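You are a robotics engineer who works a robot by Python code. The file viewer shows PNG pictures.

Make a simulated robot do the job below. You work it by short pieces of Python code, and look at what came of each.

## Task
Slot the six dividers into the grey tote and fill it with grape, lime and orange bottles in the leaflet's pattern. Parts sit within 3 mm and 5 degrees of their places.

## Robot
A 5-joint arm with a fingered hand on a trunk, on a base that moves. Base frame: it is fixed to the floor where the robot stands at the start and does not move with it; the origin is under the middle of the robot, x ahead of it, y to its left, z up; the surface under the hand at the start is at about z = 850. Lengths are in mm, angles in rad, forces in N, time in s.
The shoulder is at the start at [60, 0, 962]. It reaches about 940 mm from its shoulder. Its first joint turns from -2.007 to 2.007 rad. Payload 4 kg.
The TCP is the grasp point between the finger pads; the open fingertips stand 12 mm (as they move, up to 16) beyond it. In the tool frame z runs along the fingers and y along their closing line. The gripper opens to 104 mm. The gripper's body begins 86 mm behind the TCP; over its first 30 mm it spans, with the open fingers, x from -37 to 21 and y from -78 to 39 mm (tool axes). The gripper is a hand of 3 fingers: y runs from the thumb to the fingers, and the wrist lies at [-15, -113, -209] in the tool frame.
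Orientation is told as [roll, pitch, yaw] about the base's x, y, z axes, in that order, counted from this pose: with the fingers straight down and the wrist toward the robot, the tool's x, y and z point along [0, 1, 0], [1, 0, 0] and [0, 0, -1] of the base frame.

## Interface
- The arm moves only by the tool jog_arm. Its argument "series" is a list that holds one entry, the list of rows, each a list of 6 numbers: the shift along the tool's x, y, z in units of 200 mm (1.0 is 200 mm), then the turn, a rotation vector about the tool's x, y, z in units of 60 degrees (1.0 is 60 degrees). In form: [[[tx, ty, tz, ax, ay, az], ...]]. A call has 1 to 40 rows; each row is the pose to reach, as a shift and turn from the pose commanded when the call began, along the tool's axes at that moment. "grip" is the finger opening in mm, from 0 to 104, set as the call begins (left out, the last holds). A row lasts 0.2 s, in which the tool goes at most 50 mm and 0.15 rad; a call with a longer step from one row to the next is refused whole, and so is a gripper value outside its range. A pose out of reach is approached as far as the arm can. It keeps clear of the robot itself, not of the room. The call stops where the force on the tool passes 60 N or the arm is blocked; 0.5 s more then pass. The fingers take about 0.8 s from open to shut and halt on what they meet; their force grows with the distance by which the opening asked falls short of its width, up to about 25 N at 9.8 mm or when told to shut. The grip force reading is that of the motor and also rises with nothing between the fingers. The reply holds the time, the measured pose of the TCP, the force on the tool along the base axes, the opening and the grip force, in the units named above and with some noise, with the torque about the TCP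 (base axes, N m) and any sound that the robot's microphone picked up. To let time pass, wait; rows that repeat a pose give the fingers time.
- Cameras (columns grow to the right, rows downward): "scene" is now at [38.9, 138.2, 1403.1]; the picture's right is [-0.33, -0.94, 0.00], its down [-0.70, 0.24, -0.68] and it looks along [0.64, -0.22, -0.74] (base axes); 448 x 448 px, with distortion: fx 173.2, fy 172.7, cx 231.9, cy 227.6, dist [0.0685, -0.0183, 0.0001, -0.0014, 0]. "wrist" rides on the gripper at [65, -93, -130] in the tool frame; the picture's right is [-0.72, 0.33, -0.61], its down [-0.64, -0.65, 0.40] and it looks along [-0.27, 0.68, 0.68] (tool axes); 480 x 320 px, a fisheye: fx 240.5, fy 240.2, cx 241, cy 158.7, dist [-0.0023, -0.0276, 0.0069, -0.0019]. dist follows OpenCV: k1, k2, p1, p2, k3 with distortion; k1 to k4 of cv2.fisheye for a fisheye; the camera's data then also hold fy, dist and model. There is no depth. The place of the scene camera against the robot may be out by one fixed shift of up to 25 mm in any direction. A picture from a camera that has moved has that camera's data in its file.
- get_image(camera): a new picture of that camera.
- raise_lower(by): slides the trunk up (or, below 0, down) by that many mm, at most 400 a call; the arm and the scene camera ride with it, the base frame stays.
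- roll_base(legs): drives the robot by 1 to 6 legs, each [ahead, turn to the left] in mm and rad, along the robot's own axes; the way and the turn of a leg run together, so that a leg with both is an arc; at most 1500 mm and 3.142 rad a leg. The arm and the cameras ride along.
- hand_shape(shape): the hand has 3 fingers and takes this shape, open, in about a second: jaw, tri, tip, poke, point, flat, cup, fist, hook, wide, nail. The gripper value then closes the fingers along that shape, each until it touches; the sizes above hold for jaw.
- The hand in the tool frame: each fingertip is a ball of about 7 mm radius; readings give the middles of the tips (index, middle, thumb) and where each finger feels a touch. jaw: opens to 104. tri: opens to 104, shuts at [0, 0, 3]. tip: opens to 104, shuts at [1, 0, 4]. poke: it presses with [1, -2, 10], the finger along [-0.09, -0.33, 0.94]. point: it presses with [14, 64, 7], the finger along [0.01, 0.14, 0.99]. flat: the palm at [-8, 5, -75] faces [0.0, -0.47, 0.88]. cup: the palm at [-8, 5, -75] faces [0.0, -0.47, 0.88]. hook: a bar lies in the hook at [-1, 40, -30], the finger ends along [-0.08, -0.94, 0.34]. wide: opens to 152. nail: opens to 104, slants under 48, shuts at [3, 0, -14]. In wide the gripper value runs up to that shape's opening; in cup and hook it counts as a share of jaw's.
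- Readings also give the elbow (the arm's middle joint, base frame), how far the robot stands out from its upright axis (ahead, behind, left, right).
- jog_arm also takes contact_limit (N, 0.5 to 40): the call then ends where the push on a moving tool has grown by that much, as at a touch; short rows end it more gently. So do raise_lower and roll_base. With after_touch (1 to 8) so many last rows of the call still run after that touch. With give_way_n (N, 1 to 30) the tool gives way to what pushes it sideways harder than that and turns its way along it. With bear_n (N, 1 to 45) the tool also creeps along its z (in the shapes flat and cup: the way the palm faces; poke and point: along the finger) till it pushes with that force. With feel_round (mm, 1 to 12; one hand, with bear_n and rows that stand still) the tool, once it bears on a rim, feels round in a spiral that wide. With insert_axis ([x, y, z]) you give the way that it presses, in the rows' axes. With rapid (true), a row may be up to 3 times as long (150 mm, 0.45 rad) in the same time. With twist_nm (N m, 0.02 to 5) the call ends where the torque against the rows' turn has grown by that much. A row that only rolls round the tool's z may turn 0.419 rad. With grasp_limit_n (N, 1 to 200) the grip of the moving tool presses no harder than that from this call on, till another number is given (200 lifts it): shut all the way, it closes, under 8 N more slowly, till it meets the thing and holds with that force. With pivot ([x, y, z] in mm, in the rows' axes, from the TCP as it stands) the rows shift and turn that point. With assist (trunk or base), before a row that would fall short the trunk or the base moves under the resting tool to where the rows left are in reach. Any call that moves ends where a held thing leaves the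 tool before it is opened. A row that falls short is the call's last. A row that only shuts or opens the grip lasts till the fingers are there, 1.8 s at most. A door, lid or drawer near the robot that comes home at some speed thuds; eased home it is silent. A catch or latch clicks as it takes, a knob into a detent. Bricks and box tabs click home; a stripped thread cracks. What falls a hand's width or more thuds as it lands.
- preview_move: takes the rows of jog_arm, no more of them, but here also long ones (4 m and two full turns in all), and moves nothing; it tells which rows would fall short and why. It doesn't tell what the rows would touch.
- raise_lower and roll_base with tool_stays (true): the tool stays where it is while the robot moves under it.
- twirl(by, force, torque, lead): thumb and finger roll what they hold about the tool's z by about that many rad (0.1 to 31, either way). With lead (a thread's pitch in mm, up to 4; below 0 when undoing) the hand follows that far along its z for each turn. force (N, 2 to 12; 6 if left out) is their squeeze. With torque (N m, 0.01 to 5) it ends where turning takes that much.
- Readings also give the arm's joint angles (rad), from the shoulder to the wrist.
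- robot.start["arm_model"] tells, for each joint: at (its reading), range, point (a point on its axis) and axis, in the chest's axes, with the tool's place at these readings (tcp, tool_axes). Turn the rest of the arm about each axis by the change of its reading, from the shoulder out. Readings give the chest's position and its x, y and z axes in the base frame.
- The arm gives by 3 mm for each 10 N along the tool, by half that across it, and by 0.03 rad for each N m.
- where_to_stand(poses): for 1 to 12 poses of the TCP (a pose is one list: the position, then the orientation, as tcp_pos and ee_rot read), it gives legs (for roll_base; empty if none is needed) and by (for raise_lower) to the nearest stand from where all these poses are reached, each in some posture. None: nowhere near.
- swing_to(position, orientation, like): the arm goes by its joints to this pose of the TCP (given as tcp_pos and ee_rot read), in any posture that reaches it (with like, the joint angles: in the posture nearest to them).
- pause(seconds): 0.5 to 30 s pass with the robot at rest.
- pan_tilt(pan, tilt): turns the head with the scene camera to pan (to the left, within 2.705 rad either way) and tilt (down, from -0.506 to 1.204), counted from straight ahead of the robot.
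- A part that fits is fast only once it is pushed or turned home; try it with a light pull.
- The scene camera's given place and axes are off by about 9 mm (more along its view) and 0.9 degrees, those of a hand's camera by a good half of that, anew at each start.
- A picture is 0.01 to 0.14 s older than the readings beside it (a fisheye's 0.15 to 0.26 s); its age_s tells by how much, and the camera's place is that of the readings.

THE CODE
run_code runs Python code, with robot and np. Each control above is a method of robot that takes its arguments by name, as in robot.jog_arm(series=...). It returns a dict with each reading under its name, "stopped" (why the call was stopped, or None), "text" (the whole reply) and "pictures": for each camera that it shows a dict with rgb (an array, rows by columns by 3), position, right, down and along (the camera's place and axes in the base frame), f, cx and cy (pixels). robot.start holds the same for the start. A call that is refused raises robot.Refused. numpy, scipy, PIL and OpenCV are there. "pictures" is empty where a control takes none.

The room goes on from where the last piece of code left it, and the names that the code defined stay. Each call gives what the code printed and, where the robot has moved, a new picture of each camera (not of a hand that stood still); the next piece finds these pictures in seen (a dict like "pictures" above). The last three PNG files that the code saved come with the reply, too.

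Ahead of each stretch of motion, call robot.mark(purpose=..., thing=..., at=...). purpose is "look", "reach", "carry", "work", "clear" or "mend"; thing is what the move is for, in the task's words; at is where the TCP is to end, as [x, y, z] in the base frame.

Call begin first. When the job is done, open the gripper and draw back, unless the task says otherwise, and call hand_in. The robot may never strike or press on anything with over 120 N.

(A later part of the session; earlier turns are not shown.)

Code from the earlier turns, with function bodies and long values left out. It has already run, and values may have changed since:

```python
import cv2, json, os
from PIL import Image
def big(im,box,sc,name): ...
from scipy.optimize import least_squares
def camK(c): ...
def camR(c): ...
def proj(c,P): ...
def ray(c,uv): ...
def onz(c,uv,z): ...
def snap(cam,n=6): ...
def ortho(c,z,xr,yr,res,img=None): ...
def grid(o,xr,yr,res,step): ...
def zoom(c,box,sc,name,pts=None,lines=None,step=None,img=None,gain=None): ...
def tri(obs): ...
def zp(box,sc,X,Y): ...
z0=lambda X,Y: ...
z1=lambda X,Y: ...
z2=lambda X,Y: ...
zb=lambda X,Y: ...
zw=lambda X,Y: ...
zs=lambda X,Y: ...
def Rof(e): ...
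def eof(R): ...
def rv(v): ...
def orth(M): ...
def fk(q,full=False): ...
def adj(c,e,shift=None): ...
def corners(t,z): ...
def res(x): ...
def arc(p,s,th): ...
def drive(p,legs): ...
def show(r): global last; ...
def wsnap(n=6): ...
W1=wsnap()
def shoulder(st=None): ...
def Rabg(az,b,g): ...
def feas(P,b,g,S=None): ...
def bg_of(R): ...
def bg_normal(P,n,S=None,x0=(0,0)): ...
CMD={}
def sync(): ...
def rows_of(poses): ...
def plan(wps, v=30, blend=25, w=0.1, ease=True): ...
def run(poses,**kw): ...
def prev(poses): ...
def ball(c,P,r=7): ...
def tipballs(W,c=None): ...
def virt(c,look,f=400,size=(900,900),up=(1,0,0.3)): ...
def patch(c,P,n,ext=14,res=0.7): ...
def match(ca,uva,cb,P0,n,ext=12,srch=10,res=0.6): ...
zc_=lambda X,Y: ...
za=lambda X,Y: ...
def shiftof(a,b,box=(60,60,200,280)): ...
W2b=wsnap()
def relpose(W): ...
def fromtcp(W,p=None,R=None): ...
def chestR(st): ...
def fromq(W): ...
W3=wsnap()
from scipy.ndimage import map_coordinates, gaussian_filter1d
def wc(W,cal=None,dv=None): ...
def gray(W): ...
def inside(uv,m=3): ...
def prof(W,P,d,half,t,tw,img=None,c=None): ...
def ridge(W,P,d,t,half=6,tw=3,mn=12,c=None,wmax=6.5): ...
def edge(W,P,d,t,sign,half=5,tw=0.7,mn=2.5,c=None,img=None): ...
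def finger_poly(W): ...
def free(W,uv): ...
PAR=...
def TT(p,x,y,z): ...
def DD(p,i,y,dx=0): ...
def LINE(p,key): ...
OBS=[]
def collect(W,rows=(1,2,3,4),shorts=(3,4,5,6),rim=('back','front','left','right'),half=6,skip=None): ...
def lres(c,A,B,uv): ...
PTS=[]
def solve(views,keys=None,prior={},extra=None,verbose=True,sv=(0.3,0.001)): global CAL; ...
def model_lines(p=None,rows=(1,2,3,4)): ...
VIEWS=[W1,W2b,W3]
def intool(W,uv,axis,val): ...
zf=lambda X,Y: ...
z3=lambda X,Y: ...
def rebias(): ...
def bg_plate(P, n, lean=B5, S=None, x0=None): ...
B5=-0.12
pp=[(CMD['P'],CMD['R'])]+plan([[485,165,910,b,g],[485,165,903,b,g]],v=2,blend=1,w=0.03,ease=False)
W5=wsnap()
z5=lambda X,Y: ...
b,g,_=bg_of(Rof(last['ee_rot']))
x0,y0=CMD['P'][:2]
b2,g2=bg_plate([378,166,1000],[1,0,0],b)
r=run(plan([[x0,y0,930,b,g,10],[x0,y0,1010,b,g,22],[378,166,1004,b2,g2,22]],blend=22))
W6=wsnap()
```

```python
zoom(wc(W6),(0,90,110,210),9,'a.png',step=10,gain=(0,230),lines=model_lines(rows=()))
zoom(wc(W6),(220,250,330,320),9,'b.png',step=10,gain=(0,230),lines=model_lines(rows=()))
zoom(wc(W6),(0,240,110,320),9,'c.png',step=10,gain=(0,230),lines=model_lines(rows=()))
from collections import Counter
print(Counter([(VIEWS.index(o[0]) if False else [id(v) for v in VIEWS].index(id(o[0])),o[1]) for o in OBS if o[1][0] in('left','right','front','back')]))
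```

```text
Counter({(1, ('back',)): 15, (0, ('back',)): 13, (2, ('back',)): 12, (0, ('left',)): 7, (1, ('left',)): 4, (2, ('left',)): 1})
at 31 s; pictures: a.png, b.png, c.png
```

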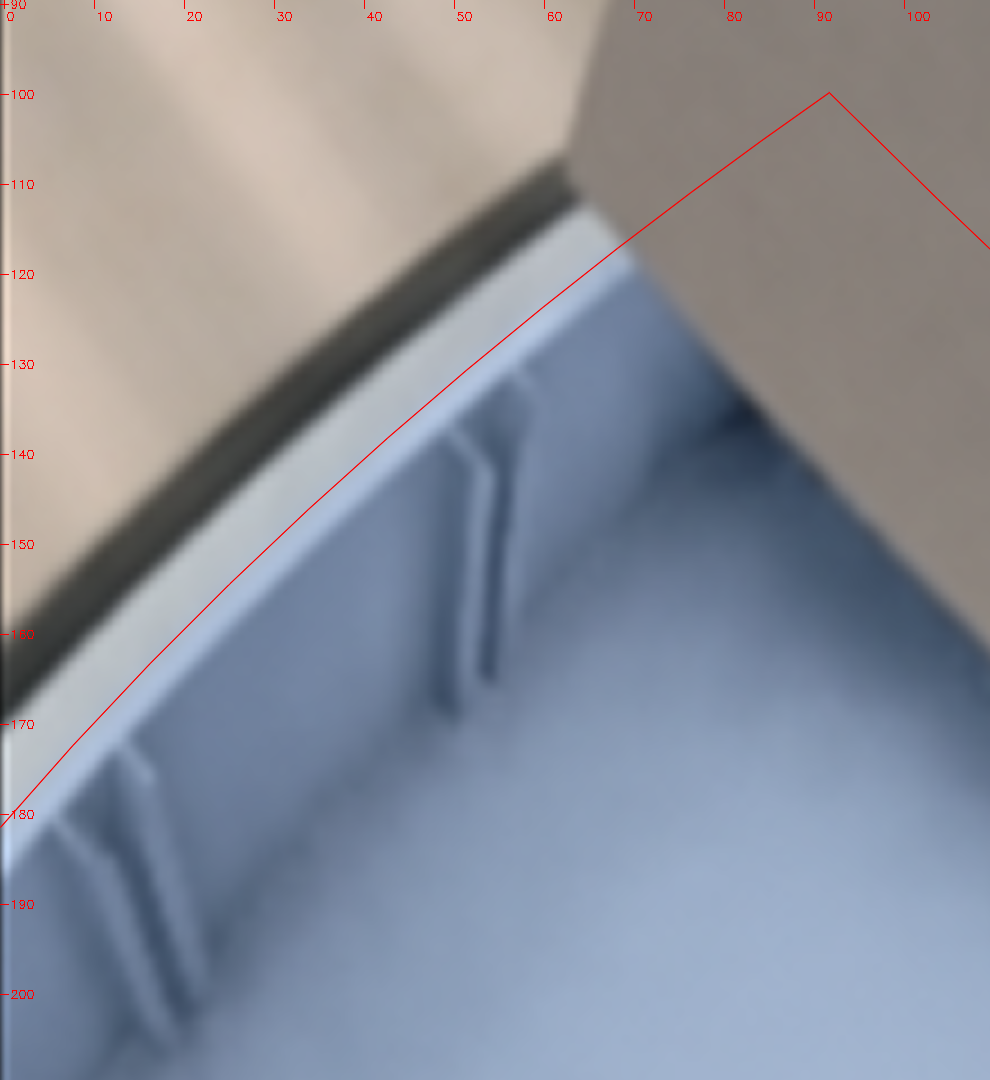

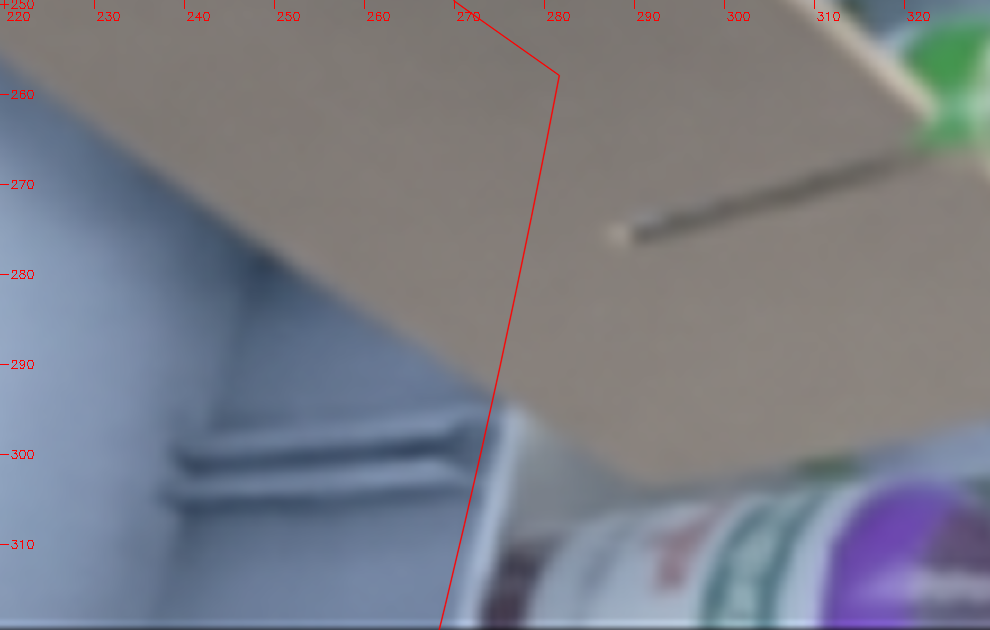

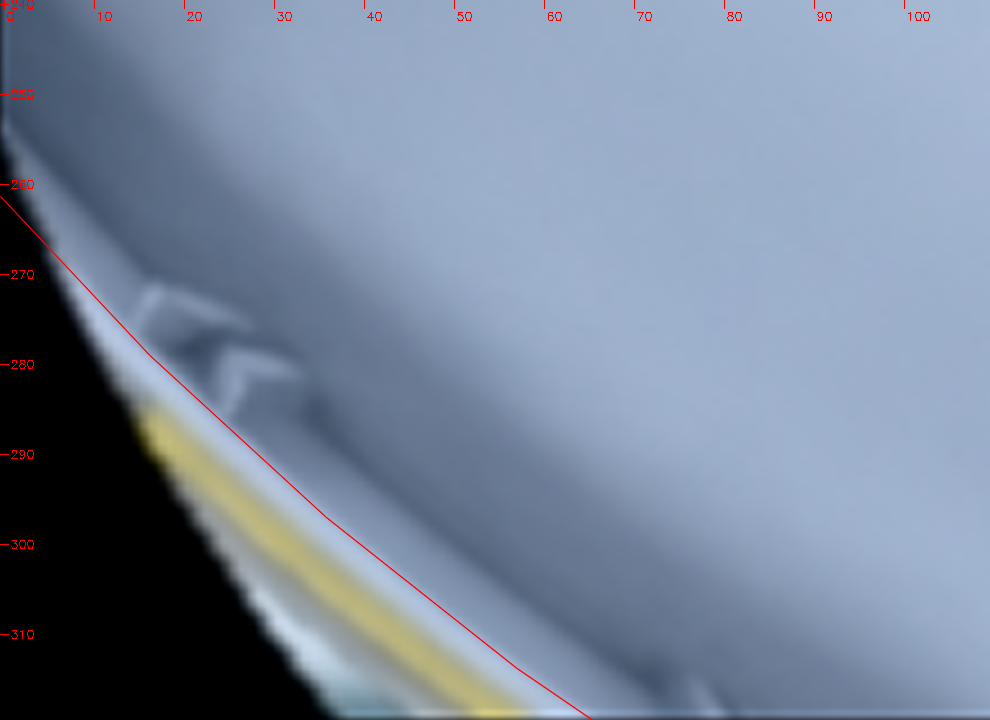

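```python
PAR.update(TL=333.5,TW=201.5,tx=344.5,ty=164)
def collect_rim(W,half=5,skip=None,sides=('back','front','left','right')):
    p=PAR;out=[];c=wc(W);gray(W)
    for k in sides:
        A,B=LINE(p,(k,));t=(B-A)/200;M=(A+B)/2;d=M-TT(p,0,0,p['tz']);d/=np.linalg.norm(d)
        ss=[-155,-140,-120,-80,-67,-52,-14,0,14,52,67,80,120,140,155] if k in('back','front') else [-88,-75,-62,-50,-12,0,12,50,62,75,88]
        for s in ss:
            m=edge(W,M+t*s,d,t,+1,half=half,tw=3,c=c,mn=5)
            if m is not None and free(W,m[0]) and np.hypot(*(m[0]-[241,159]))<246 and not(skip and skip(m[0])):out.append((W,(k,),m[0],0.35))
    return out
def inside(uv,m=2): return (uv[...,0]>m)&(uv[...,0]<479-m)&(uv[...,1]>m)&(uv[...,1]<319-m)&(np.hypot(uv[...,0]-241,uv[...,1]-159)<256)
z6=lambda X,Y:zp((0,0),3,X,Y)
def inpoly(poly,m=4):
    poly=np.array(poly,np.float32);return lambda uv,*a:cv2.pointPolygonTest(poly,(float(uv[0]),float(uv[1])),True)>-m
plate6=inpoly([z6(272,103),z6(188,328),z6(400,550),z6(620,735),z6(875,910),z6(1062,872),z6(660,500)])
VIEWS=[W1,W2b,W3,W5,W6]
pts_ref=[ob[0][1] for ob in PTS]
for ob in PTS:
    for W in (W5,W6):
        m,s_,_=match(wc(W2b),ob[0][1],wc(W),[620,0,910],[-0.89,0,0.45],ext=10,srch=10)
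        if m is not None and s_>0.9 and inside(m,12) and free(W,m):ob.append((W,m))
print([len(ob) for ob in PTS])
PRI=dict(dz=(908.8,0.7),d2=(518.4,1.0),d1=(488.0,1.0))
for it in range(2):
    OBS[:]=sum([collect(W,rim=()) for W in (W1,W2b,W3)],[])+collect(W5,rows=(3,4),rim=(),half=4)+sum([collect_rim(W) for W in (W1,W2b,W3,W5)],[])+collect_rim(W6,skip=plate6,half=6)
    solve(VIEWS,prior=PRI,verbose=it==1)
zoom(wc(W6),(0,0,380,320),3,'a.png',pts=[o[2] for o in OBS if o[0] is W6],lines=model_lines(rows=()))
zoom(wc(W5),(0,0,380,320),3,'b.png',pts=[o[2] for o in OBS if o[0] is W5],lines=model_lines())
```

```text
[3, 5, 5, 5, 5, 3, 5, 5, 5, 5]
chi2 87.8 n 389 cal [ 2.34 -1.45  1.29] [ 0.    -0.005 -0.005] sd [3.08 0.88 0.9 ] [0.002 0.002 0.003]
tx=342.8(0.8) ty=164.4(13.6) tyaw=0.006763(0.0036) TL=335.7(26.9) TW=201.3(0.6) tz=895.0(1.0) dz=909.0(0.7) dyaw=0.005509(0.0038) d1=487.8(0.7) d2=518.2(0.7) d3=548.7(0.7) d4=579.0(0.7) dy1=166.9(3.2) dy2=167.0(3.2) DL=330.0(1.0) dy3=272.6(3.3) dy4=272.6(3.3) dy5=62.0(3.3) dy6=62.8(3.3) DS=196.5(0.7) pit=67.0(30.0)
  view 0 [-0.16 -0.17  0.09] [ 0.     0.    -0.001]
  view 1 [ 0.44 -0.65 -0.06] [-0.001 -0.001  0.001]
  view 2 [-0.13 -0.16  0.2 ] [-0.001  0.     0.001]
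  view 3 [-0.17  0.46 -0.27] [ 0.001  0.    -0.001]
  view 4 [0.05 0.52 0.  ] [0.001 0.    0.001]
  off: [((1, ('end', 5, -1)), [1.7]), ((2, ('end', 4, -1)), [-0.7])]
at 31 s; pictures: a.png, b.png
```

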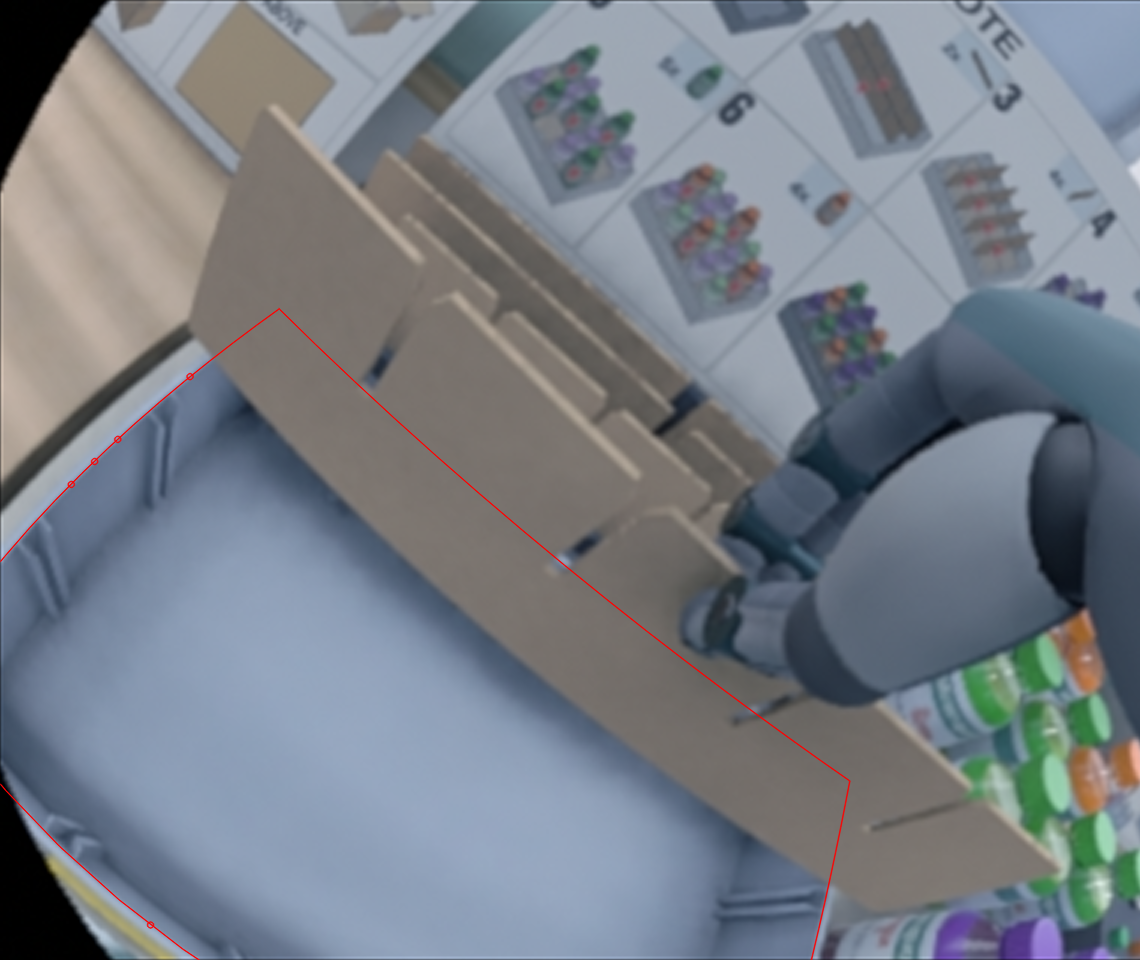

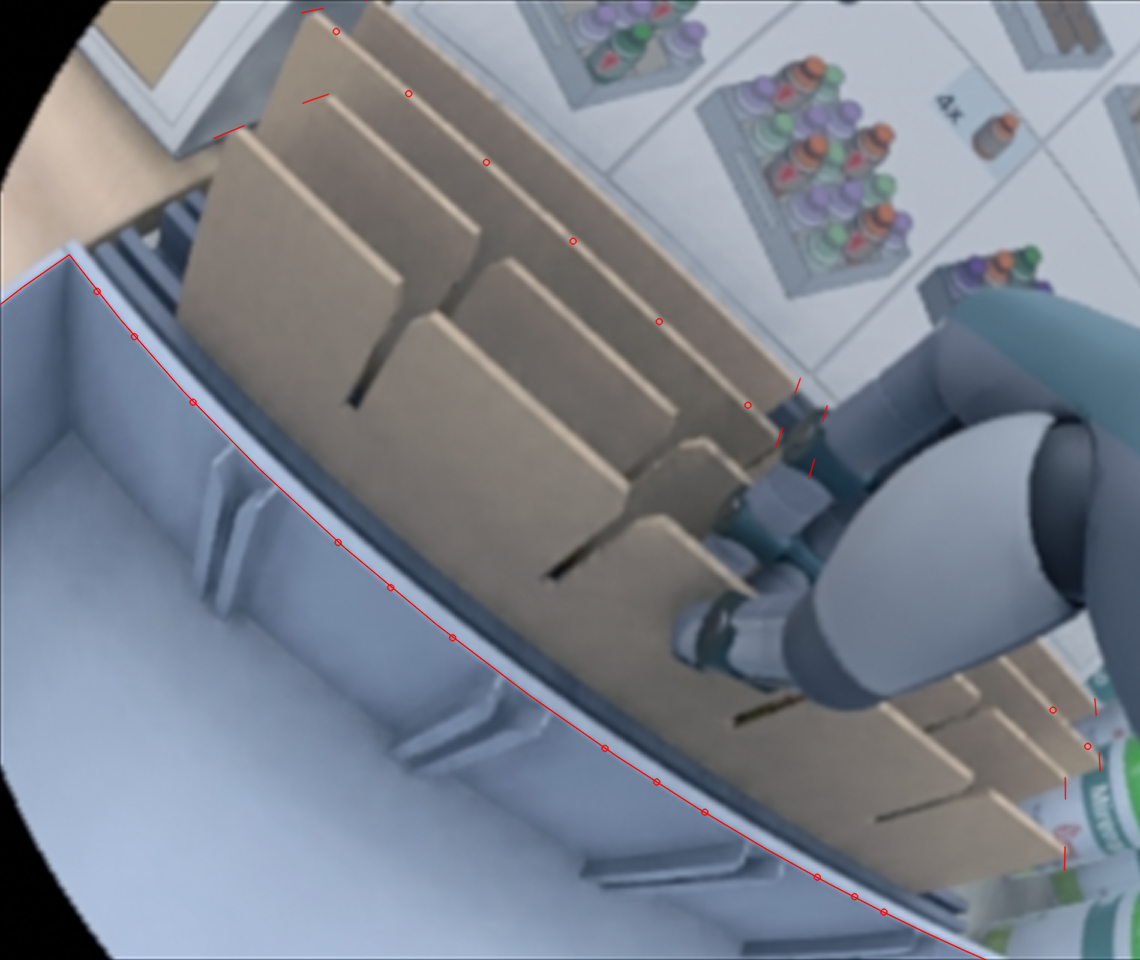

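```python
def cedge(W,P,d,t,half=5,tw=1.5,c=None,mn=3):
    c=c or wc(W);s=np.arange(-half,half+1e-6,0.1);tt=np.linspace(-tw,tw,5)
    Q=np.array(P)+s[:,None,None]*np.array(d,float)+tt[None,:,None]*np.array(t,float);uv=proj(c,Q.reshape(-1,3))
    if not inside(uv).all():return None
    G=0
    for ch in range(3):
        I=map_coordinates(W['f32'][...,ch],[uv[:,1],uv[:,0]],order=3,prefilter=False,mode='nearest').reshape(len(s),5).mean(1)
        G=G+np.gradient(gaussian_filter1d(I,2),s)**2
    G=np.sqrt(G/3);i=G.argmax()
    if i<3 or i>len(s)-4 or G[i]<mn:return None
    return proj(c,np.array(P)+np.array(d)*s[i])[0],G[i],s[i]
def collect_rim(W,half=4,skip=None,sides=('back','front','left','right')):
    p=PAR;out=[];c=wc(W);gray(W)
    for k in sides:
        A,B=LINE(p,(k,));t=(B-A)/200;M=(A+B)/2;d=M-TT(p,0,0,p['tz']);d/=np.linalg.norm(d)
        ss=[-155,-140,-120,-80,-67,-52,-14,0,14,52,67,80,120,140,155] if k in('back','front') else [-92,-80,-68,-56,-46,-20,-12,-4,4,12,20,46,56,68,80,92]
        for s in ss:
            m=edge(W,M+t*s,d,t,+1,half=half,tw=2,c=c,mn=4)
            if m is not None and free(W,m[0]) and np.hypot(*(m[0]-[241,159]))<248 and not(skip and skip(m[0])):out.append((W,(k,),m[0],0.35))
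    return out
PAR.update(TL=333.5,ty=165.5)
for it in range(2):
    OBS[:]=sum([collect(W,rim=()) for W in (W1,W2b,W3)],[])+collect(W5,rows=(3,4),rim=(),half=4)+sum([collect_rim(W) for W in (W1,W2b,W3,W5)],[])+collect_rim(W6,skip=plate6)
    solve(VIEWS,prior=PRI,verbose=it==1)
print(Counter([([id(v) for v in VIEWS].index(id(o[0])),o[1][0]) for o in OBS if o[1][0] in('left','right','front','back')]))
# held plate: frame X along its length, Y normal (away from thumb), Z down, origin top centre
def plate_frame(W,h):
    dv=W.get('dv',np.zeros(6));Rt=rv(dv[3:])@W['R'];return W['tcp']+dv[:3]+Rt@h[:3],Rt@rv(h[3:6])
def plate_line(W,h,k,L,H):
    O,R=plate_frame(W,h);f=lambda x,y,z:O+R@np.array([x,y,z])
    return {'top':(f(-L/2,0,0),f(L/2,0,0)),'bot':(f(-L/2,-1.5,H),f(L/2,-1.5,H)),'L':(f(L/2,-1.5,0),f(L/2,-1.5,H)),'R':(f(-L/2,-1.5,0),f(-L/2,-1.5,H))}[k]
def fit_plate(W,h0,L,H,corners=None,freeH=False,tops=None,bots=None,sides=None,halfs=(4,2.5),name='a.png',box=(0,0,380,320),sc=3,ymid=0.0,skip=None):
    c=wc(W);gray(W);h=np.array(h0,float)
    if corners is not None:
        def f0(v):
            O,R=plate_frame(W,v[:6]);Hh=v[6] if freeH else H
            Q={'TL':[L/2,0,0],'TR':[-L/2,0,0],'BL':[L/2,-1.5,Hh],'BR':[-L/2,-1.5,Hh]}
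            return np.r_[np.concatenate([proj(c,O+R@np.array(Q[k]))[0]-uv for k,uv in corners.items()]),(v[6]-H)/30,(v[:3]-h[:3])/10,(v[3:6]-h[3:6])/0.2]
        v=least_squares(f0,np.r_[h,H]).x;h=v[:6];H=v[6] if freeH else H
    for half in halfs:
        O,R=plate_frame(W,h);X,Y,Z=R.T;ob=[]
        for x in (tops if tops is not None else [k*66.5+o for k in range(-2,3) for o in(-20,0,20)]):
            m=ridge(W,O+X*x,Y,X,half=half,tw=2,c=c,wmax=9,mn=6)
            if m is not None and free(W,m[0]):ob.append(('top',m[0]))
        for x in (bots if bots is not None else np.linspace(-L/2+6,L/2-6,22)):
            m=cedge(W,O+X*x-1.5*Y+Z*H,Z,X,half=half*1.5,c=c,mn=1.5)
            if m is not None and free(W,m[0]):ob.append(('bot',m[0]))
        for k,sg in(('L',1),('R',-1)):
            for z in (sides if sides is not None else np.linspace(8,H-6,10)):
                m=cedge(W,O+X*sg*L/2-1.5*Y+Z*z,X,Z,half=half,c=c,mn=2.5)
                if m is not None and free(W,m[0]):ob.append((k,m[0]))
        if skip: ob=[o for o in ob if not skip(*o)]
        def f(v,det=False):
            Hh=v[6] if freeH else H
            e=np.array([lres(c,*plate_line(W,v[:6],k,L,Hh),uv)[0] for k,uv in ob])
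            if det:return e
            e=e/0.35;Rp=rv(v[3:6]);pin=Rp[:,1]@(np.array([0,ymid,3.])-v[:3])
            return np.r_[np.sign(e)*np.sqrt(4*np.log1p(e*e/4)),(v[6]-H)/10,pin/0.8,(v[:3]-h[:3])/20,(v[3:6]-h[3:6])/0.3]
        so=least_squares(f,np.r_[h,H],x_scale=[1,1,1,.01,.01,.01,1]);h=so.x[:6];H=so.x[6] if freeH else H
    sd=np.sqrt(np.diag(np.linalg.inv(so.jac.T@so.jac)));e=f(so.x,True)
    print('plate in tool',h[:3].round(1),h[3:].round(4),'H',round(H,1),'sd',sd.round(3),'rms',np.sqrt(np.median(e**2)).round(2),dict(Counter(k for k,_ in ob)))
    O,R=plate_frame(W,h)
    print('  world top',O.round(1),'X',R[:,0].round(4),'Z',R[:,2].round(4),'bottom ends',(O+R@[L/2,0,H]).round(1),(O+R@[-L/2,0,H]).round(1))
    if name:zoom(c,box,sc,name,pts=[u for _,u in ob],lines=[(*plate_line(W,h,k,L,H),(255,255,0)) for k in('top','bot','L','R')]+model_lines(rows=())+groove_lines())
    return h,H
def groove_lines(p=None):
    p=p or PAR;L=[];pt=p['pit']
    for k in(-.5,.5):
        for s in(1,-1):L.append((TT(p,k*pt,s*(p['TL']/2-2),p['tz']),TT(p,k*pt,s*(p['TL']/2-2),p['tz']-62),(0,255,0)))
    for k in(-1.5,-.5,.5,1.5):
        for s in(1,-1):L.append((TT(p,s*(p['TW']/2-2),k*pt,p['tz']),TT(p,s*(p['TW']/2-2),k*pt,p['tz']-62),(0,255,0)))
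    return L
h6,HH=fit_plate(W6,[0,0,-7,0.11,0,0],PAR['DL'],76,corners=dict(TL=z6(272,105),TR=z6(1062,870),BL=z6(188,328),BR=z6(875,910)),freeH=True)
zoom(wc(W5),(0,60,340,320),3.3,'b.png',lines=model_lines(rows=())+groove_lines())
```

```text
chi2 94.9 n 407 cal [ 2.45 -1.56  1.25] [ 0.    -0.006 -0.005] sd [3.08 0.87 0.9 ] [0.002 0.002 0.003]
tx=342.8(0.8) ty=164.8(3.1) tyaw=0.006909(0.0035) TL=335.0(1.2) TW=201.4(0.5) tz=894.8(0.9) dz=909.0(0.7) dyaw=0.005863(0.0037) d1=487.8(0.7) d2=518.2(0.7) d3=548.7(0.7) d4=579.0(0.7) dy1=166.9(3.2) dy2=167.0(3.2) DL=330.1(1.0) dy3=272.7(3.3) dy4=272.6(3.3) dy5=62.0(3.3) dy6=62.7(3.3) DS=196.5(0.7) pit=67.0(30.0)
  view 0 [-0.16 -0.13  0.1 ] [ 0.     0.    -0.001]
  view 1 [ 0.44 -0.68  0.01] [-0.002 -0.001  0.001]
  view 2 [-0.11 -0.2   0.2 ] [-0.001  0.     0.001]
  view 3 [-0.21  0.47 -0.24] [ 0.001  0.    -0.001]
  view 4 [ 0.07  0.54 -0.1 ] [0.001 0.    0.001]
  off: [((1, ('end', 5, -1)), [1.8]), ((2, ('end', 4, -1)), [-0.7]), ((1, ('right',)), [-0.9])]
Counter({(1, 'back'): 15, (0, 'back'): 14, (0, 'left'): 14, (2, 'back'): 12, (3, 'back'): 12, (4, 'left'): 8, (1, 'left'): 6, (2, 'left'): 2, (4, 'front'): 2, (4, 'right'): 2, (1, 'right'): 1, (3, 'left'): 1})
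plate in tool [ -1.7   3.6 -10.6] [0.145 0.031 0.04 ] H 84.7 sd [0.625 0.331 0.342 0.006 0.003 0.002 0.667] rms 0.09 {'top': 10, 'bot': 22, 'L': 10, 'R': 7}
  world top [ 378.4  162.9 1016.8] X [0.038 0.999 0.018] Z [-0.035  0.02  -0.999] bottom ends [381.8 329.5 935.2] [369.1  -0.4 929.1]
at 31 s; pictures: a.png, b.png
```

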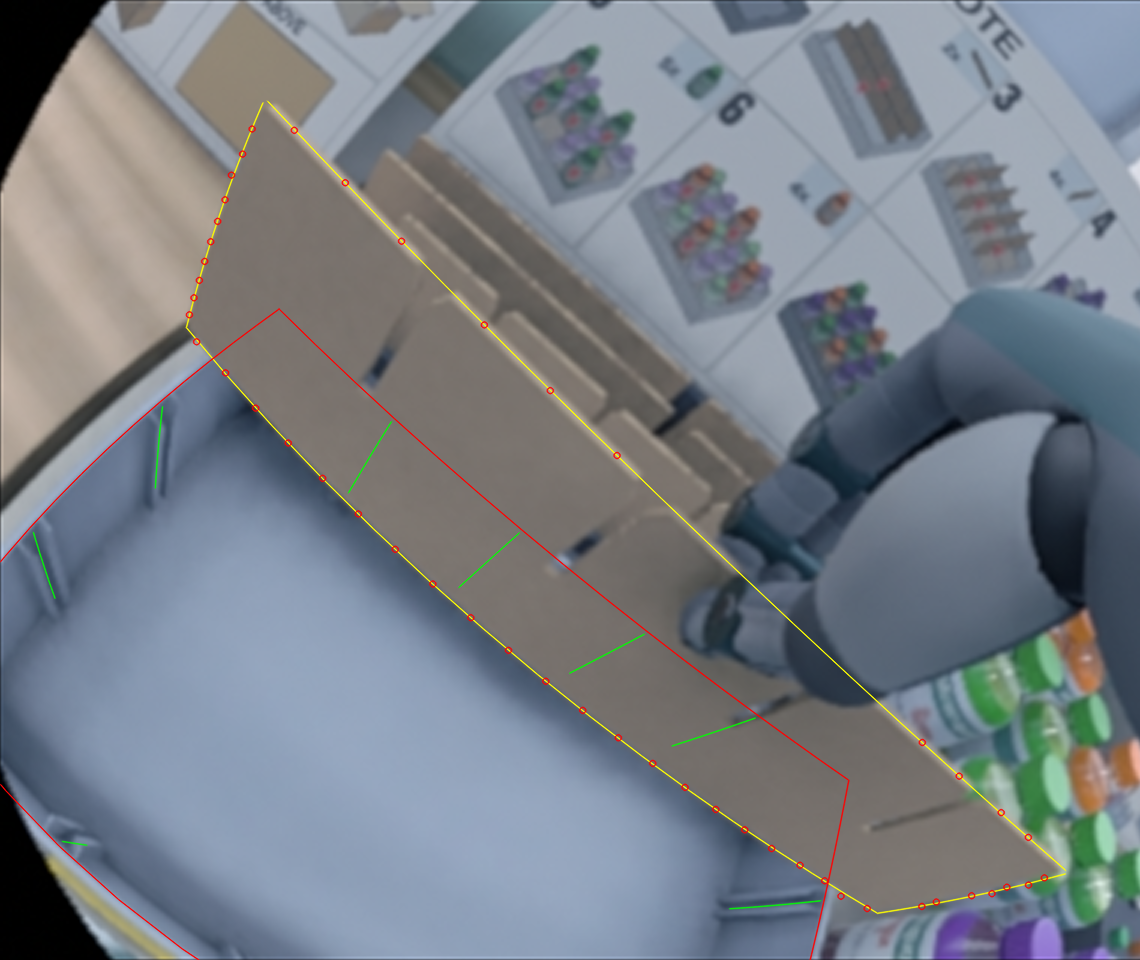

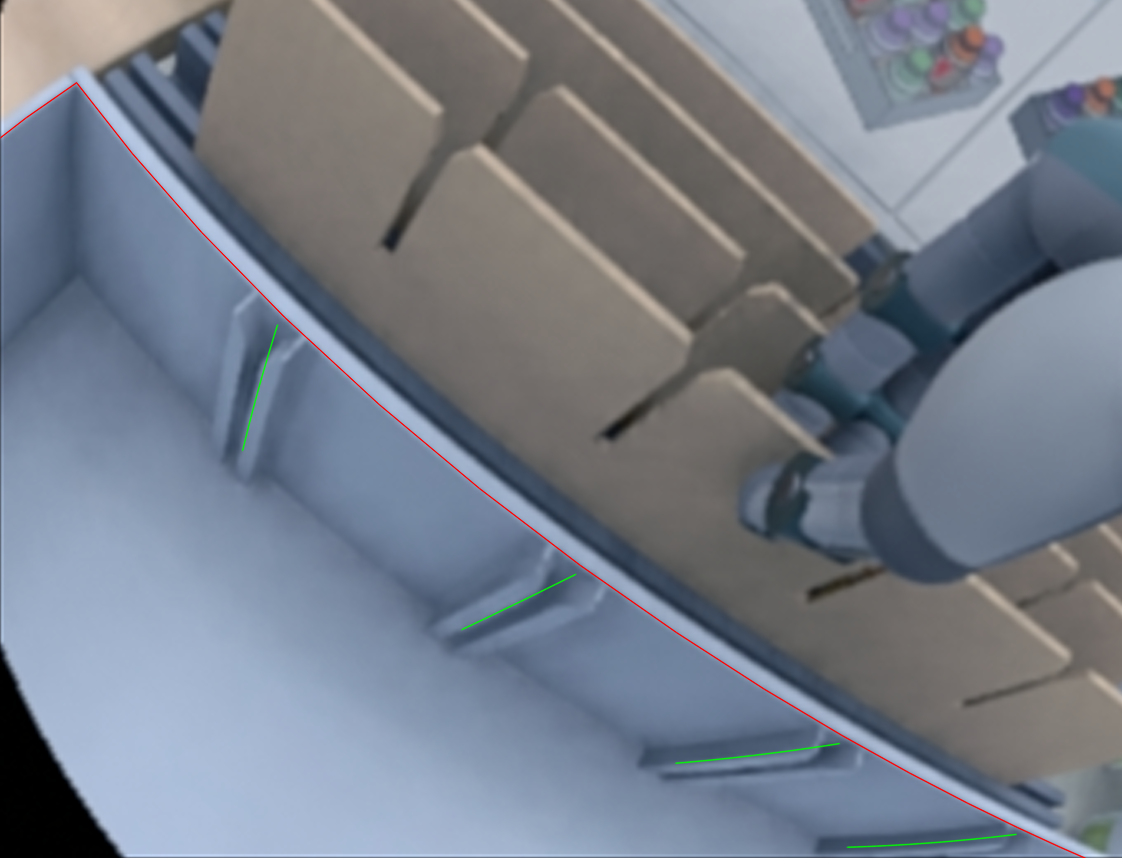

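```python
PRI=dict(dz=(908.8,0.7))
ex=lambda cal,p,dv:np.array([(cal[1]+3.7)/0.7])
solve(VIEWS,prior=PRI,extra=ex)
PAR['pit']=68.1
def groove_lines(p=None,pr=5,hw=3.2):
    p=p or PAR;L=[];pt=p['pit']
    for o in(-hw,hw):
        for k in(-.5,.5):
            for s in(1,-1):L.append((TT(p,k*pt+o,s*(p['TL']/2-pr),p['tz']-12),TT(p,k*pt+o,s*(p['TL']/2-pr),p['tz']-67),(0,255,0)))
        for k in(-1.5,-.5,.5,1.5):
            for s in(1,-1):L.append((TT(p,s*(p['TW']/2-pr),k*pt+o,p['tz']-12),TT(p,s*(p['TW']/2-pr),k*pt+o,p['tz']-67),(0,255,0)))
    return L
h6,HH=fit_plate(W6,h6+[0,-2,0,0,0,0],PAR['DL'],HH,freeH=True,name=None,ymid=-0.5)
zoom(wc(W5),(40,130,300,320),4.4,'a.png',lines=model_lines(rows=())+groove_lines())
a=zoom(wc(W6),(0,110,80,210),7,None,lines=model_lines(rows=())+groove_lines());b_=zoom(wc(W6),(220,220,300,320),7,None,lines=model_lines(rows=())+groove_lines())
Image.fromarray(np.hstack([a,b_])).save('b.png')
```

```text
chi2 94.0 n 406 cal [ 2.35 -3.7   1.16] [ 0.    -0.005 -0.004] sd [3.08 0.67 0.89] [0.002 0.002 0.003]
tx=340.6(0.8) ty=165.0(3.1) tyaw=0.006368(0.0035) TL=334.7(1.2) TW=201.3(0.5) tz=894.9(0.9) dz=909.0(0.7) dyaw=0.005172(0.0037) d1=485.6(0.8) d2=516.0(0.9) d3=546.5(0.9) d4=576.8(1.0) dy1=166.8(3.2) dy2=166.9(3.2) DL=330.1(1.0) dy3=272.6(3.3) dy4=272.5(3.3) dy5=61.9(3.3) dy6=62.6(3.3) DS=196.6(0.7) pit=67.0(30.0)
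  view 0 [-0.17 -0.08  0.1 ] [ 0.     0.    -0.001]
  view 1 [ 0.41 -0.72 -0.04] [-0.002 -0.001  0.001]
  view 2 [-0.14 -0.22  0.13] [-0.001  0.     0.001]
  view 3 [-0.19  0.47 -0.16] [ 0.001  0.    -0.001]
  view 4 [ 0.09  0.55 -0.06] [ 0.001 -0.     0.001]
  off: [((1, ('end', 5, -1)), [1.7]), ((2, ('end', 4, -1)), [-0.7]), ((1, ('right',)), [-0.8])]
plate in tool [ -1.3   1.8 -10.3] [0.15  0.03  0.042] H 84.4 sd [0.619 0.32  0.331 0.006 0.003 0.002 0.651] rms 0.08 {'top': 10, 'bot': 22, 'L': 10, 'R': 7}
  world top [ 376.6  163.2 1016.3] X [0.04  0.999 0.017] Z [-0.039  0.019 -0.999] bottom ends [380.  329.7 934.8] [366.7  -0.1 929.1]
at 31 s; pictures: a.png, b.png
```

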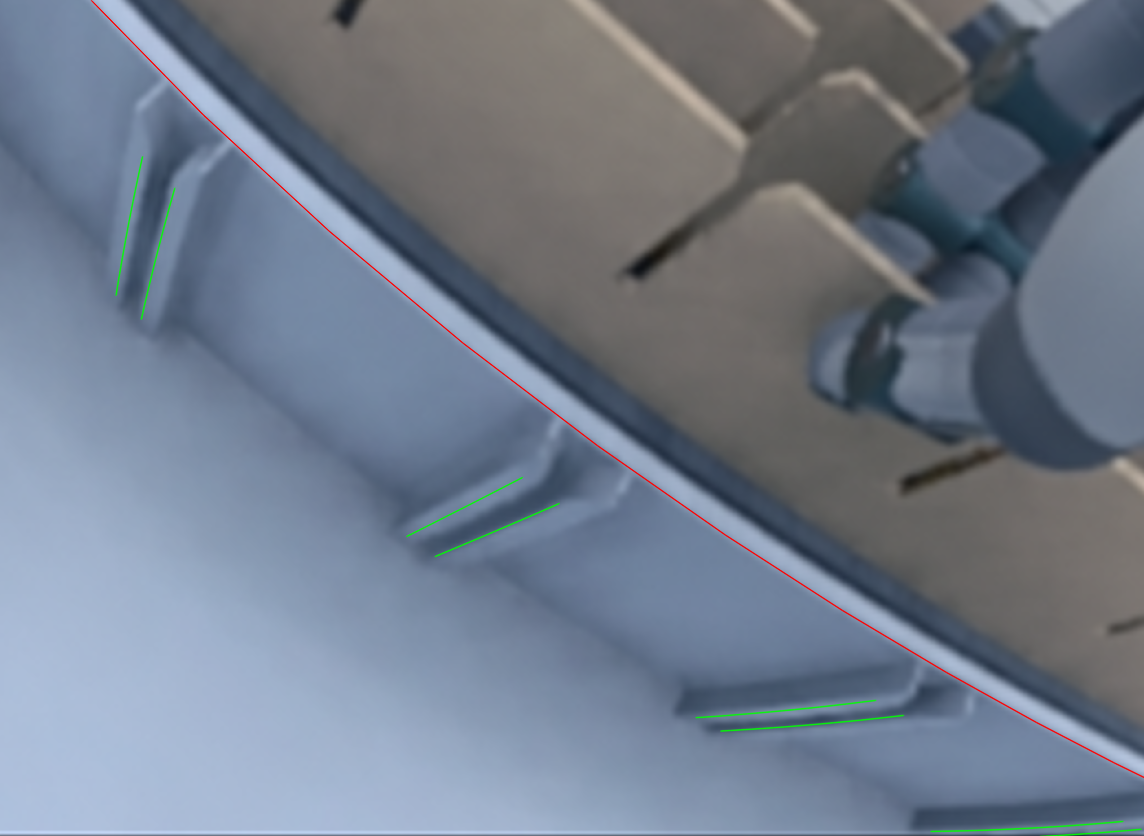

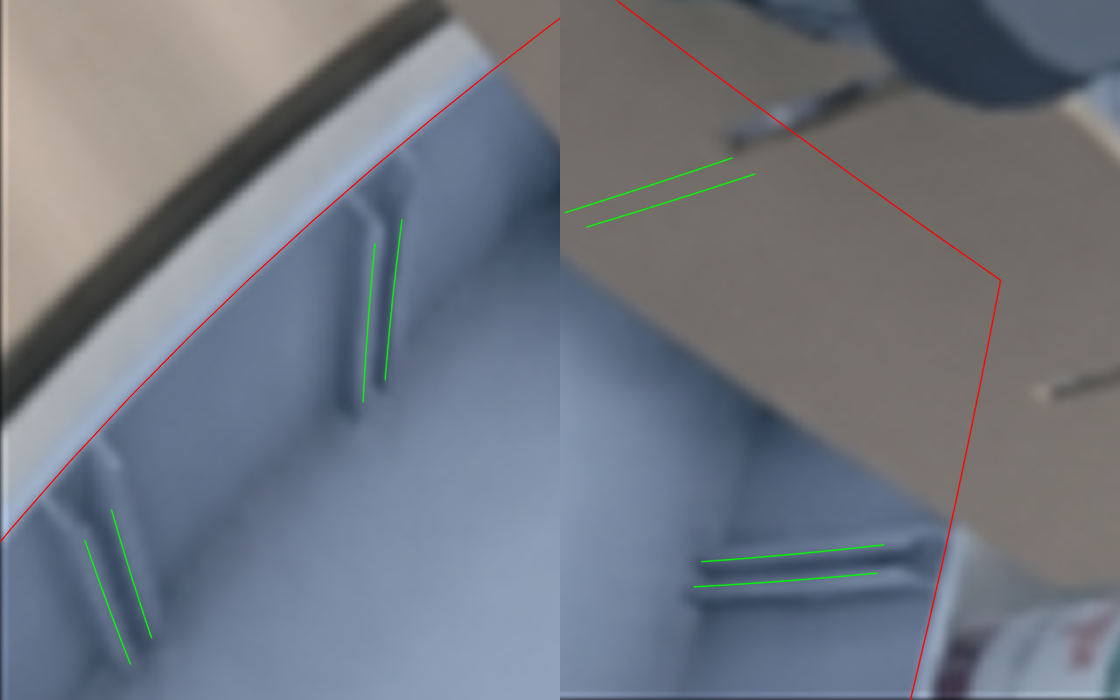

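```python
def place(h,L,H,Cb,yaw,wt=(1,0.6,0.15),S=None,verbose=True,x0=None):
    # Cb: bottom centre wanted; yaw: heading of the plate normal Y
    Rp=rv(h[3:]);Yd=np.array([np.cos(yaw),np.sin(yaw),0])
    def pose(v):
        R,az=feas(v[:3],v[3],v[4],S);return R,R@Rp,v[:3]+R@h[:3]
    def f(v):
        R,Q,O=pose(v);return np.r_[O+Q[:,2]*H-Cb,wt[0]*200*Q[:,0]@Yd,wt[1]*200*Q[:,2]@Yd,wt[2]*200*Q[2,0]]
    b,g,_=bg_of(CMD['R']);v=least_squares(f,np.r_[np.array(Cb)+[0,0,H],b,g] if x0 is None else x0,x_scale=[1,1,1,.01,.01]).x
    R,Q,O=pose(v)
    if verbose:print('place: tcp',v[:3].round(1),'b,g',v[3:].round(4),'yaw err %.4f lean %.4f tilt %.4f'%(Q[:,0]@Yd,Q[:,2]@Yd,Q[2,0]))
    return v
def reb(W=None):
    # take over the measured pose, but keep the part of the command that the arm cannot show
    Rm_=Rof(last['ee_rot']);P=np.array(last['tcp_pos'],float)
    b,g,az=bg_of(Rm_);Rf,azf=feas(P,b,g)
    CMD['P']=P;CMD['R']=Rf
    return az-azf
print(reb())
v=place(h6,PAR['DL'],HH,TT(PAR,34,0,PAR['tz']+12),PAR['tyaw'],wt=(1,0.6,0.1))
r=run(plan([list(v)],v=6,w=0.02))
W7=wsnap();print(r['fingertips'])
h7,_=fit_plate(W7,h6,PAR['DL'],HH,ymid=-0.5)
print('grooves',TT(PAR,34,PAR['TL']/2,0),TT(PAR,34,-PAR['TL']/2,0))
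```

```text
0.005187958851926373
place: tcp [374.3 168.  980.7] b,g [-0.15  -0.079] yaw err 0.0002 lean -0.0000 tilt -0.0239
t 32.7 stop None tcp [375.2, 168.6, 979.7] rot [-0.054, -0.151, 0.054] F [-0.3, -0.2, 1.4] T [0.04, 0.02, 0.03] open 0.0 gf 25.1
   q [0.695, 0.279, 0.0, 2.126, 0.0, -0.061, -0.075] base [-208.9, 121.3, 0.684] chest [-208.2, 123.1, 1092.3]
   > touch: [[4.1, 2.8, 2.0], [-7.7, 0.3, 3.1], [-0.3, -1.6, 3.1]]
   > joints allow a turn about the tool's z of: [0.0, 0.0]
   err [ 0.9  0.6 -1. ] [ 0.003 -0.003  0.001]
[[3.8, 6.4, 3.0], [-8.9, 5.3, 3.6], [1.0, -6.2, 2.0]]
plate in tool [ -0.8   2.  -10.1] [0.143 0.019 0.067] H 84.4 sd [ 0.609  0.267  0.248  0.002  0.003  0.002 10.   ] rms 0.11 {'top': 11, 'bot': 22, 'L': 10, 'R': 8}
  world top [375.6 168.3 990. ] X [ 0.019  0.999 -0.029] Z [ 0.01  -0.029 -1.   ] bottom ends [379.7 330.8 900.9] [373.3   0.9 910.3]
grooves [373.55  332.558   0.   ] [375.681  -2.184   0.   ]
at 33 s; pictures: scene, wrist, a.png
```

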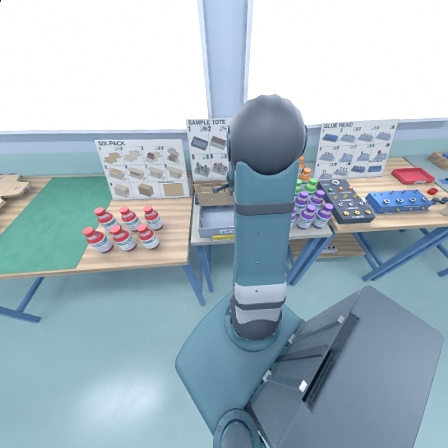

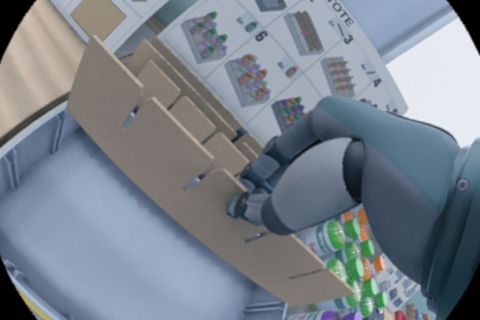

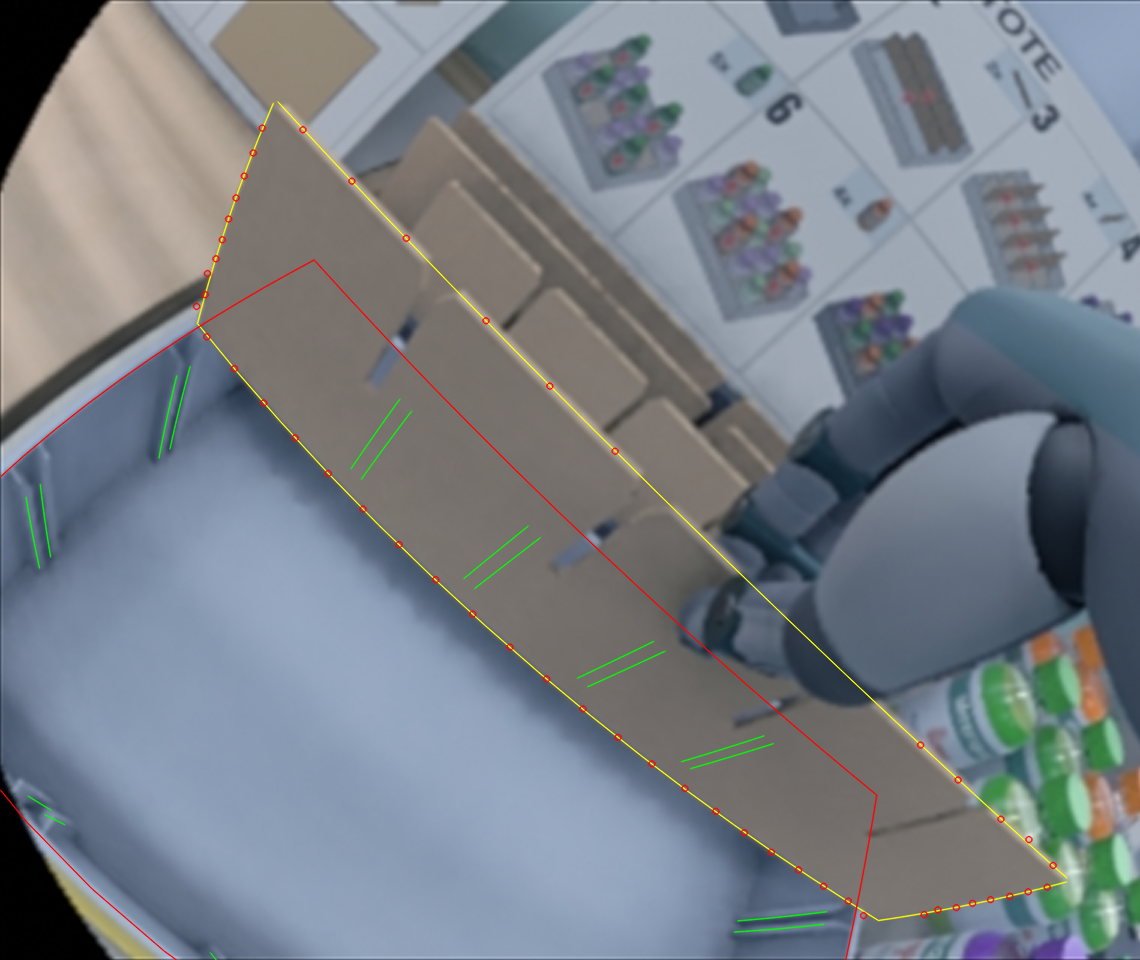

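```python
def plate_skip(W,h,L,H,m=4):
    c=wc(W);O,R=plate_frame(W,h)
    cs=[O+R@np.array(q) for q in([L/2,0,0],[L/2,0,H],[-L/2,0,H],[-L/2,0,0])]
    return inpoly(proj(c,np.vstack([np.linspace(cs[i],cs[(i+1)%4],12) for i in range(4)])),m)
def addview(W,skip=None,half=4,keys=None,verbose=True,sv=None,n=2):
    if sv:W['sv']=sv
    if not any(W is V for V in VIEWS):VIEWS.append(W)
    for it in range(n):
        OBS[:]=[o for o in OBS if not(o[0] is W and o[1][0] in('left','right','front','back'))]+collect_rim(W,skip=skip,half=half if it==0 else 3)
        solve(VIEWS,prior=PRI,extra=ex,keys=keys or [k for k in PAR if k!='pit'],verbose=verbose and it==n-1)
    print(dict(Counter(o[1][0] for o in OBS if o[0] is W)))
addview(W7,plate_skip(W7,h7,PAR['DL'],HH))
h7,_=fit_plate(W7,h7,PAR['DL'],HH,ymid=-0.5,name=None)
print('grooves',TT(PAR,34,PAR['TL']/2,0),TT(PAR,34,-PAR['TL']/2,0))
print(reb())
off=-W7['dv'][:3]
hp=h7+[0,0,0,0,0,0.006]
L=PAR['DL']
v1=place(hp,L,HH,TT(PAR,34,-0.4,PAR['tz']+12)+off,PAR['tyaw'],wt=(1,0.6,0.1))
v2=place(hp,L,HH,TT(PAR,34,-0.4,PAR['tz']-23)+off,PAR['tyaw'],wt=(1,0.6,0.1))
r=run(plan([list(v1),list(v2)],v=5,w=0.025,blend=3,ease=False),contact_limit=3.5)
W8=wsnap();print(r['fingertips'])
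h8,_=fit_plate(W8,h7,L,HH,ymid=-0.5,halfs=(5,2.5))
```

```text
chi2 97.9 n 419 cal [ 3.71 -3.74  1.13] [-0.    -0.005 -0.005] sd [2.97 0.66 0.89] [0.002 0.002 0.003]
tx=340.8(0.8) ty=166.4(3.0) tyaw=0.006758(0.0032) TL=334.6(1.1) TW=200.9(0.5) tz=895.0(0.9) dz=909.0(0.7) dyaw=0.005558(0.0034) d1=485.6(0.8) d2=516.0(0.8) d3=546.5(0.9) d4=576.8(0.9) dy1=168.2(3.1) dy2=168.3(3.1) DL=330.1(1.0) dy3=274.0(3.1) dy4=274.0(3.2) dy5=63.3(3.1) dy6=64.1(3.2) DS=196.5(0.7)
  view 0 [-0.13 -0.08  0.11] [ 0.     0.    -0.001]
  view 1 [ 0.4  -0.72 -0.03] [-0.002 -0.001  0.001]
  view 2 [-0.14 -0.21  0.15] [-0.001  0.     0.001]
  view 3 [-0.18  0.48 -0.12] [ 0.001  0.    -0.001]
  view 4 [ 0.31  0.58 -0.13] [ 0.001 -0.     0.   ]
  view 5 [-0.26 -0.05 -0.03] [-0.  0.  0.]
  off: [((1, ('end', 5, -1)), [1.7]), ((2, ('end', 4, -1)), [-0.7]), ((1, ('right',)), [-0.8])]
{'front': 1, 'left': 6, 'right': 1}
plate in tool [  0.7   2.  -10.1] [0.143 0.019 0.067] H 84.4 sd [ 0.611  0.267  0.248  0.002  0.003  0.002 10.   ] rms 0.1 {'top': 11, 'bot': 22, 'L': 10, 'R': 8}
  world top [375.3 169.8 989.9] X [ 0.019  0.999 -0.029] Z [ 0.01  -0.029 -1.   ] bottom ends [379.4 332.2 900.7] [372.9   2.3 910.4]
grooves [373.688 333.895   0.   ] [375.949  -0.65    0.   ]
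0.003162864299345455
place: tcp [374.6 169.7 981.1] b,g [-0.141 -0.117] yaw err 0.0005 lean -0.0001 tilt -0.0588
place: tcp [374.6 169.7 946.1] b,g [-0.141 -0.117] yaw err 0.0005 lean -0.0001 tilt -0.0588
t 34.9 stop None tcp [375.9, 168.7, 947.5] rot [-0.091, -0.139, 0.099] F [-0.3, -0.3, 0.1] T [-0.07, -0.05, 0.01] open 0.0 gf 25.3
   q [0.693, 0.349, 0.0, 2.138, 0.0, -0.134, -0.127] base [-208.9, 121.3, 0.684] chest [-208.2, 123.2, 1092.3]
   > touch: [[4.4, 2.1, 1.9], [-7.4, 1.3, 2.4], [1.0, -1.5, 3.4]]
   > joints allow a turn about the tool's z of: [0.0, 0.0]
   err [ 1.3 -1.   1.4] [-0.007 -0.002  0.008]
[[3.8, 6.4, 3.0], [-9.8, 5.2, 3.0], [1.0, -6.2, 2.0]]
plate in tool [ -4.1   0.9 -13.9] [ 0.155 -0.011  0.05 ] H 84.4 sd [ 0.857  0.287  0.491  0.003  0.005  0.003 10.   ] rms 0.21 {'top': 6, 'bot': 22, 'L': 10, 'R': 8}
  world top [375.1 165.8 961.7] X [-0.036  0.995 -0.097] Z [-0.008 -0.098 -0.995] bottom ends [368.6 321.7 861.6] [380.3  -6.6 893.7]
at 35 s; pictures: scene, wrist, a.png
```

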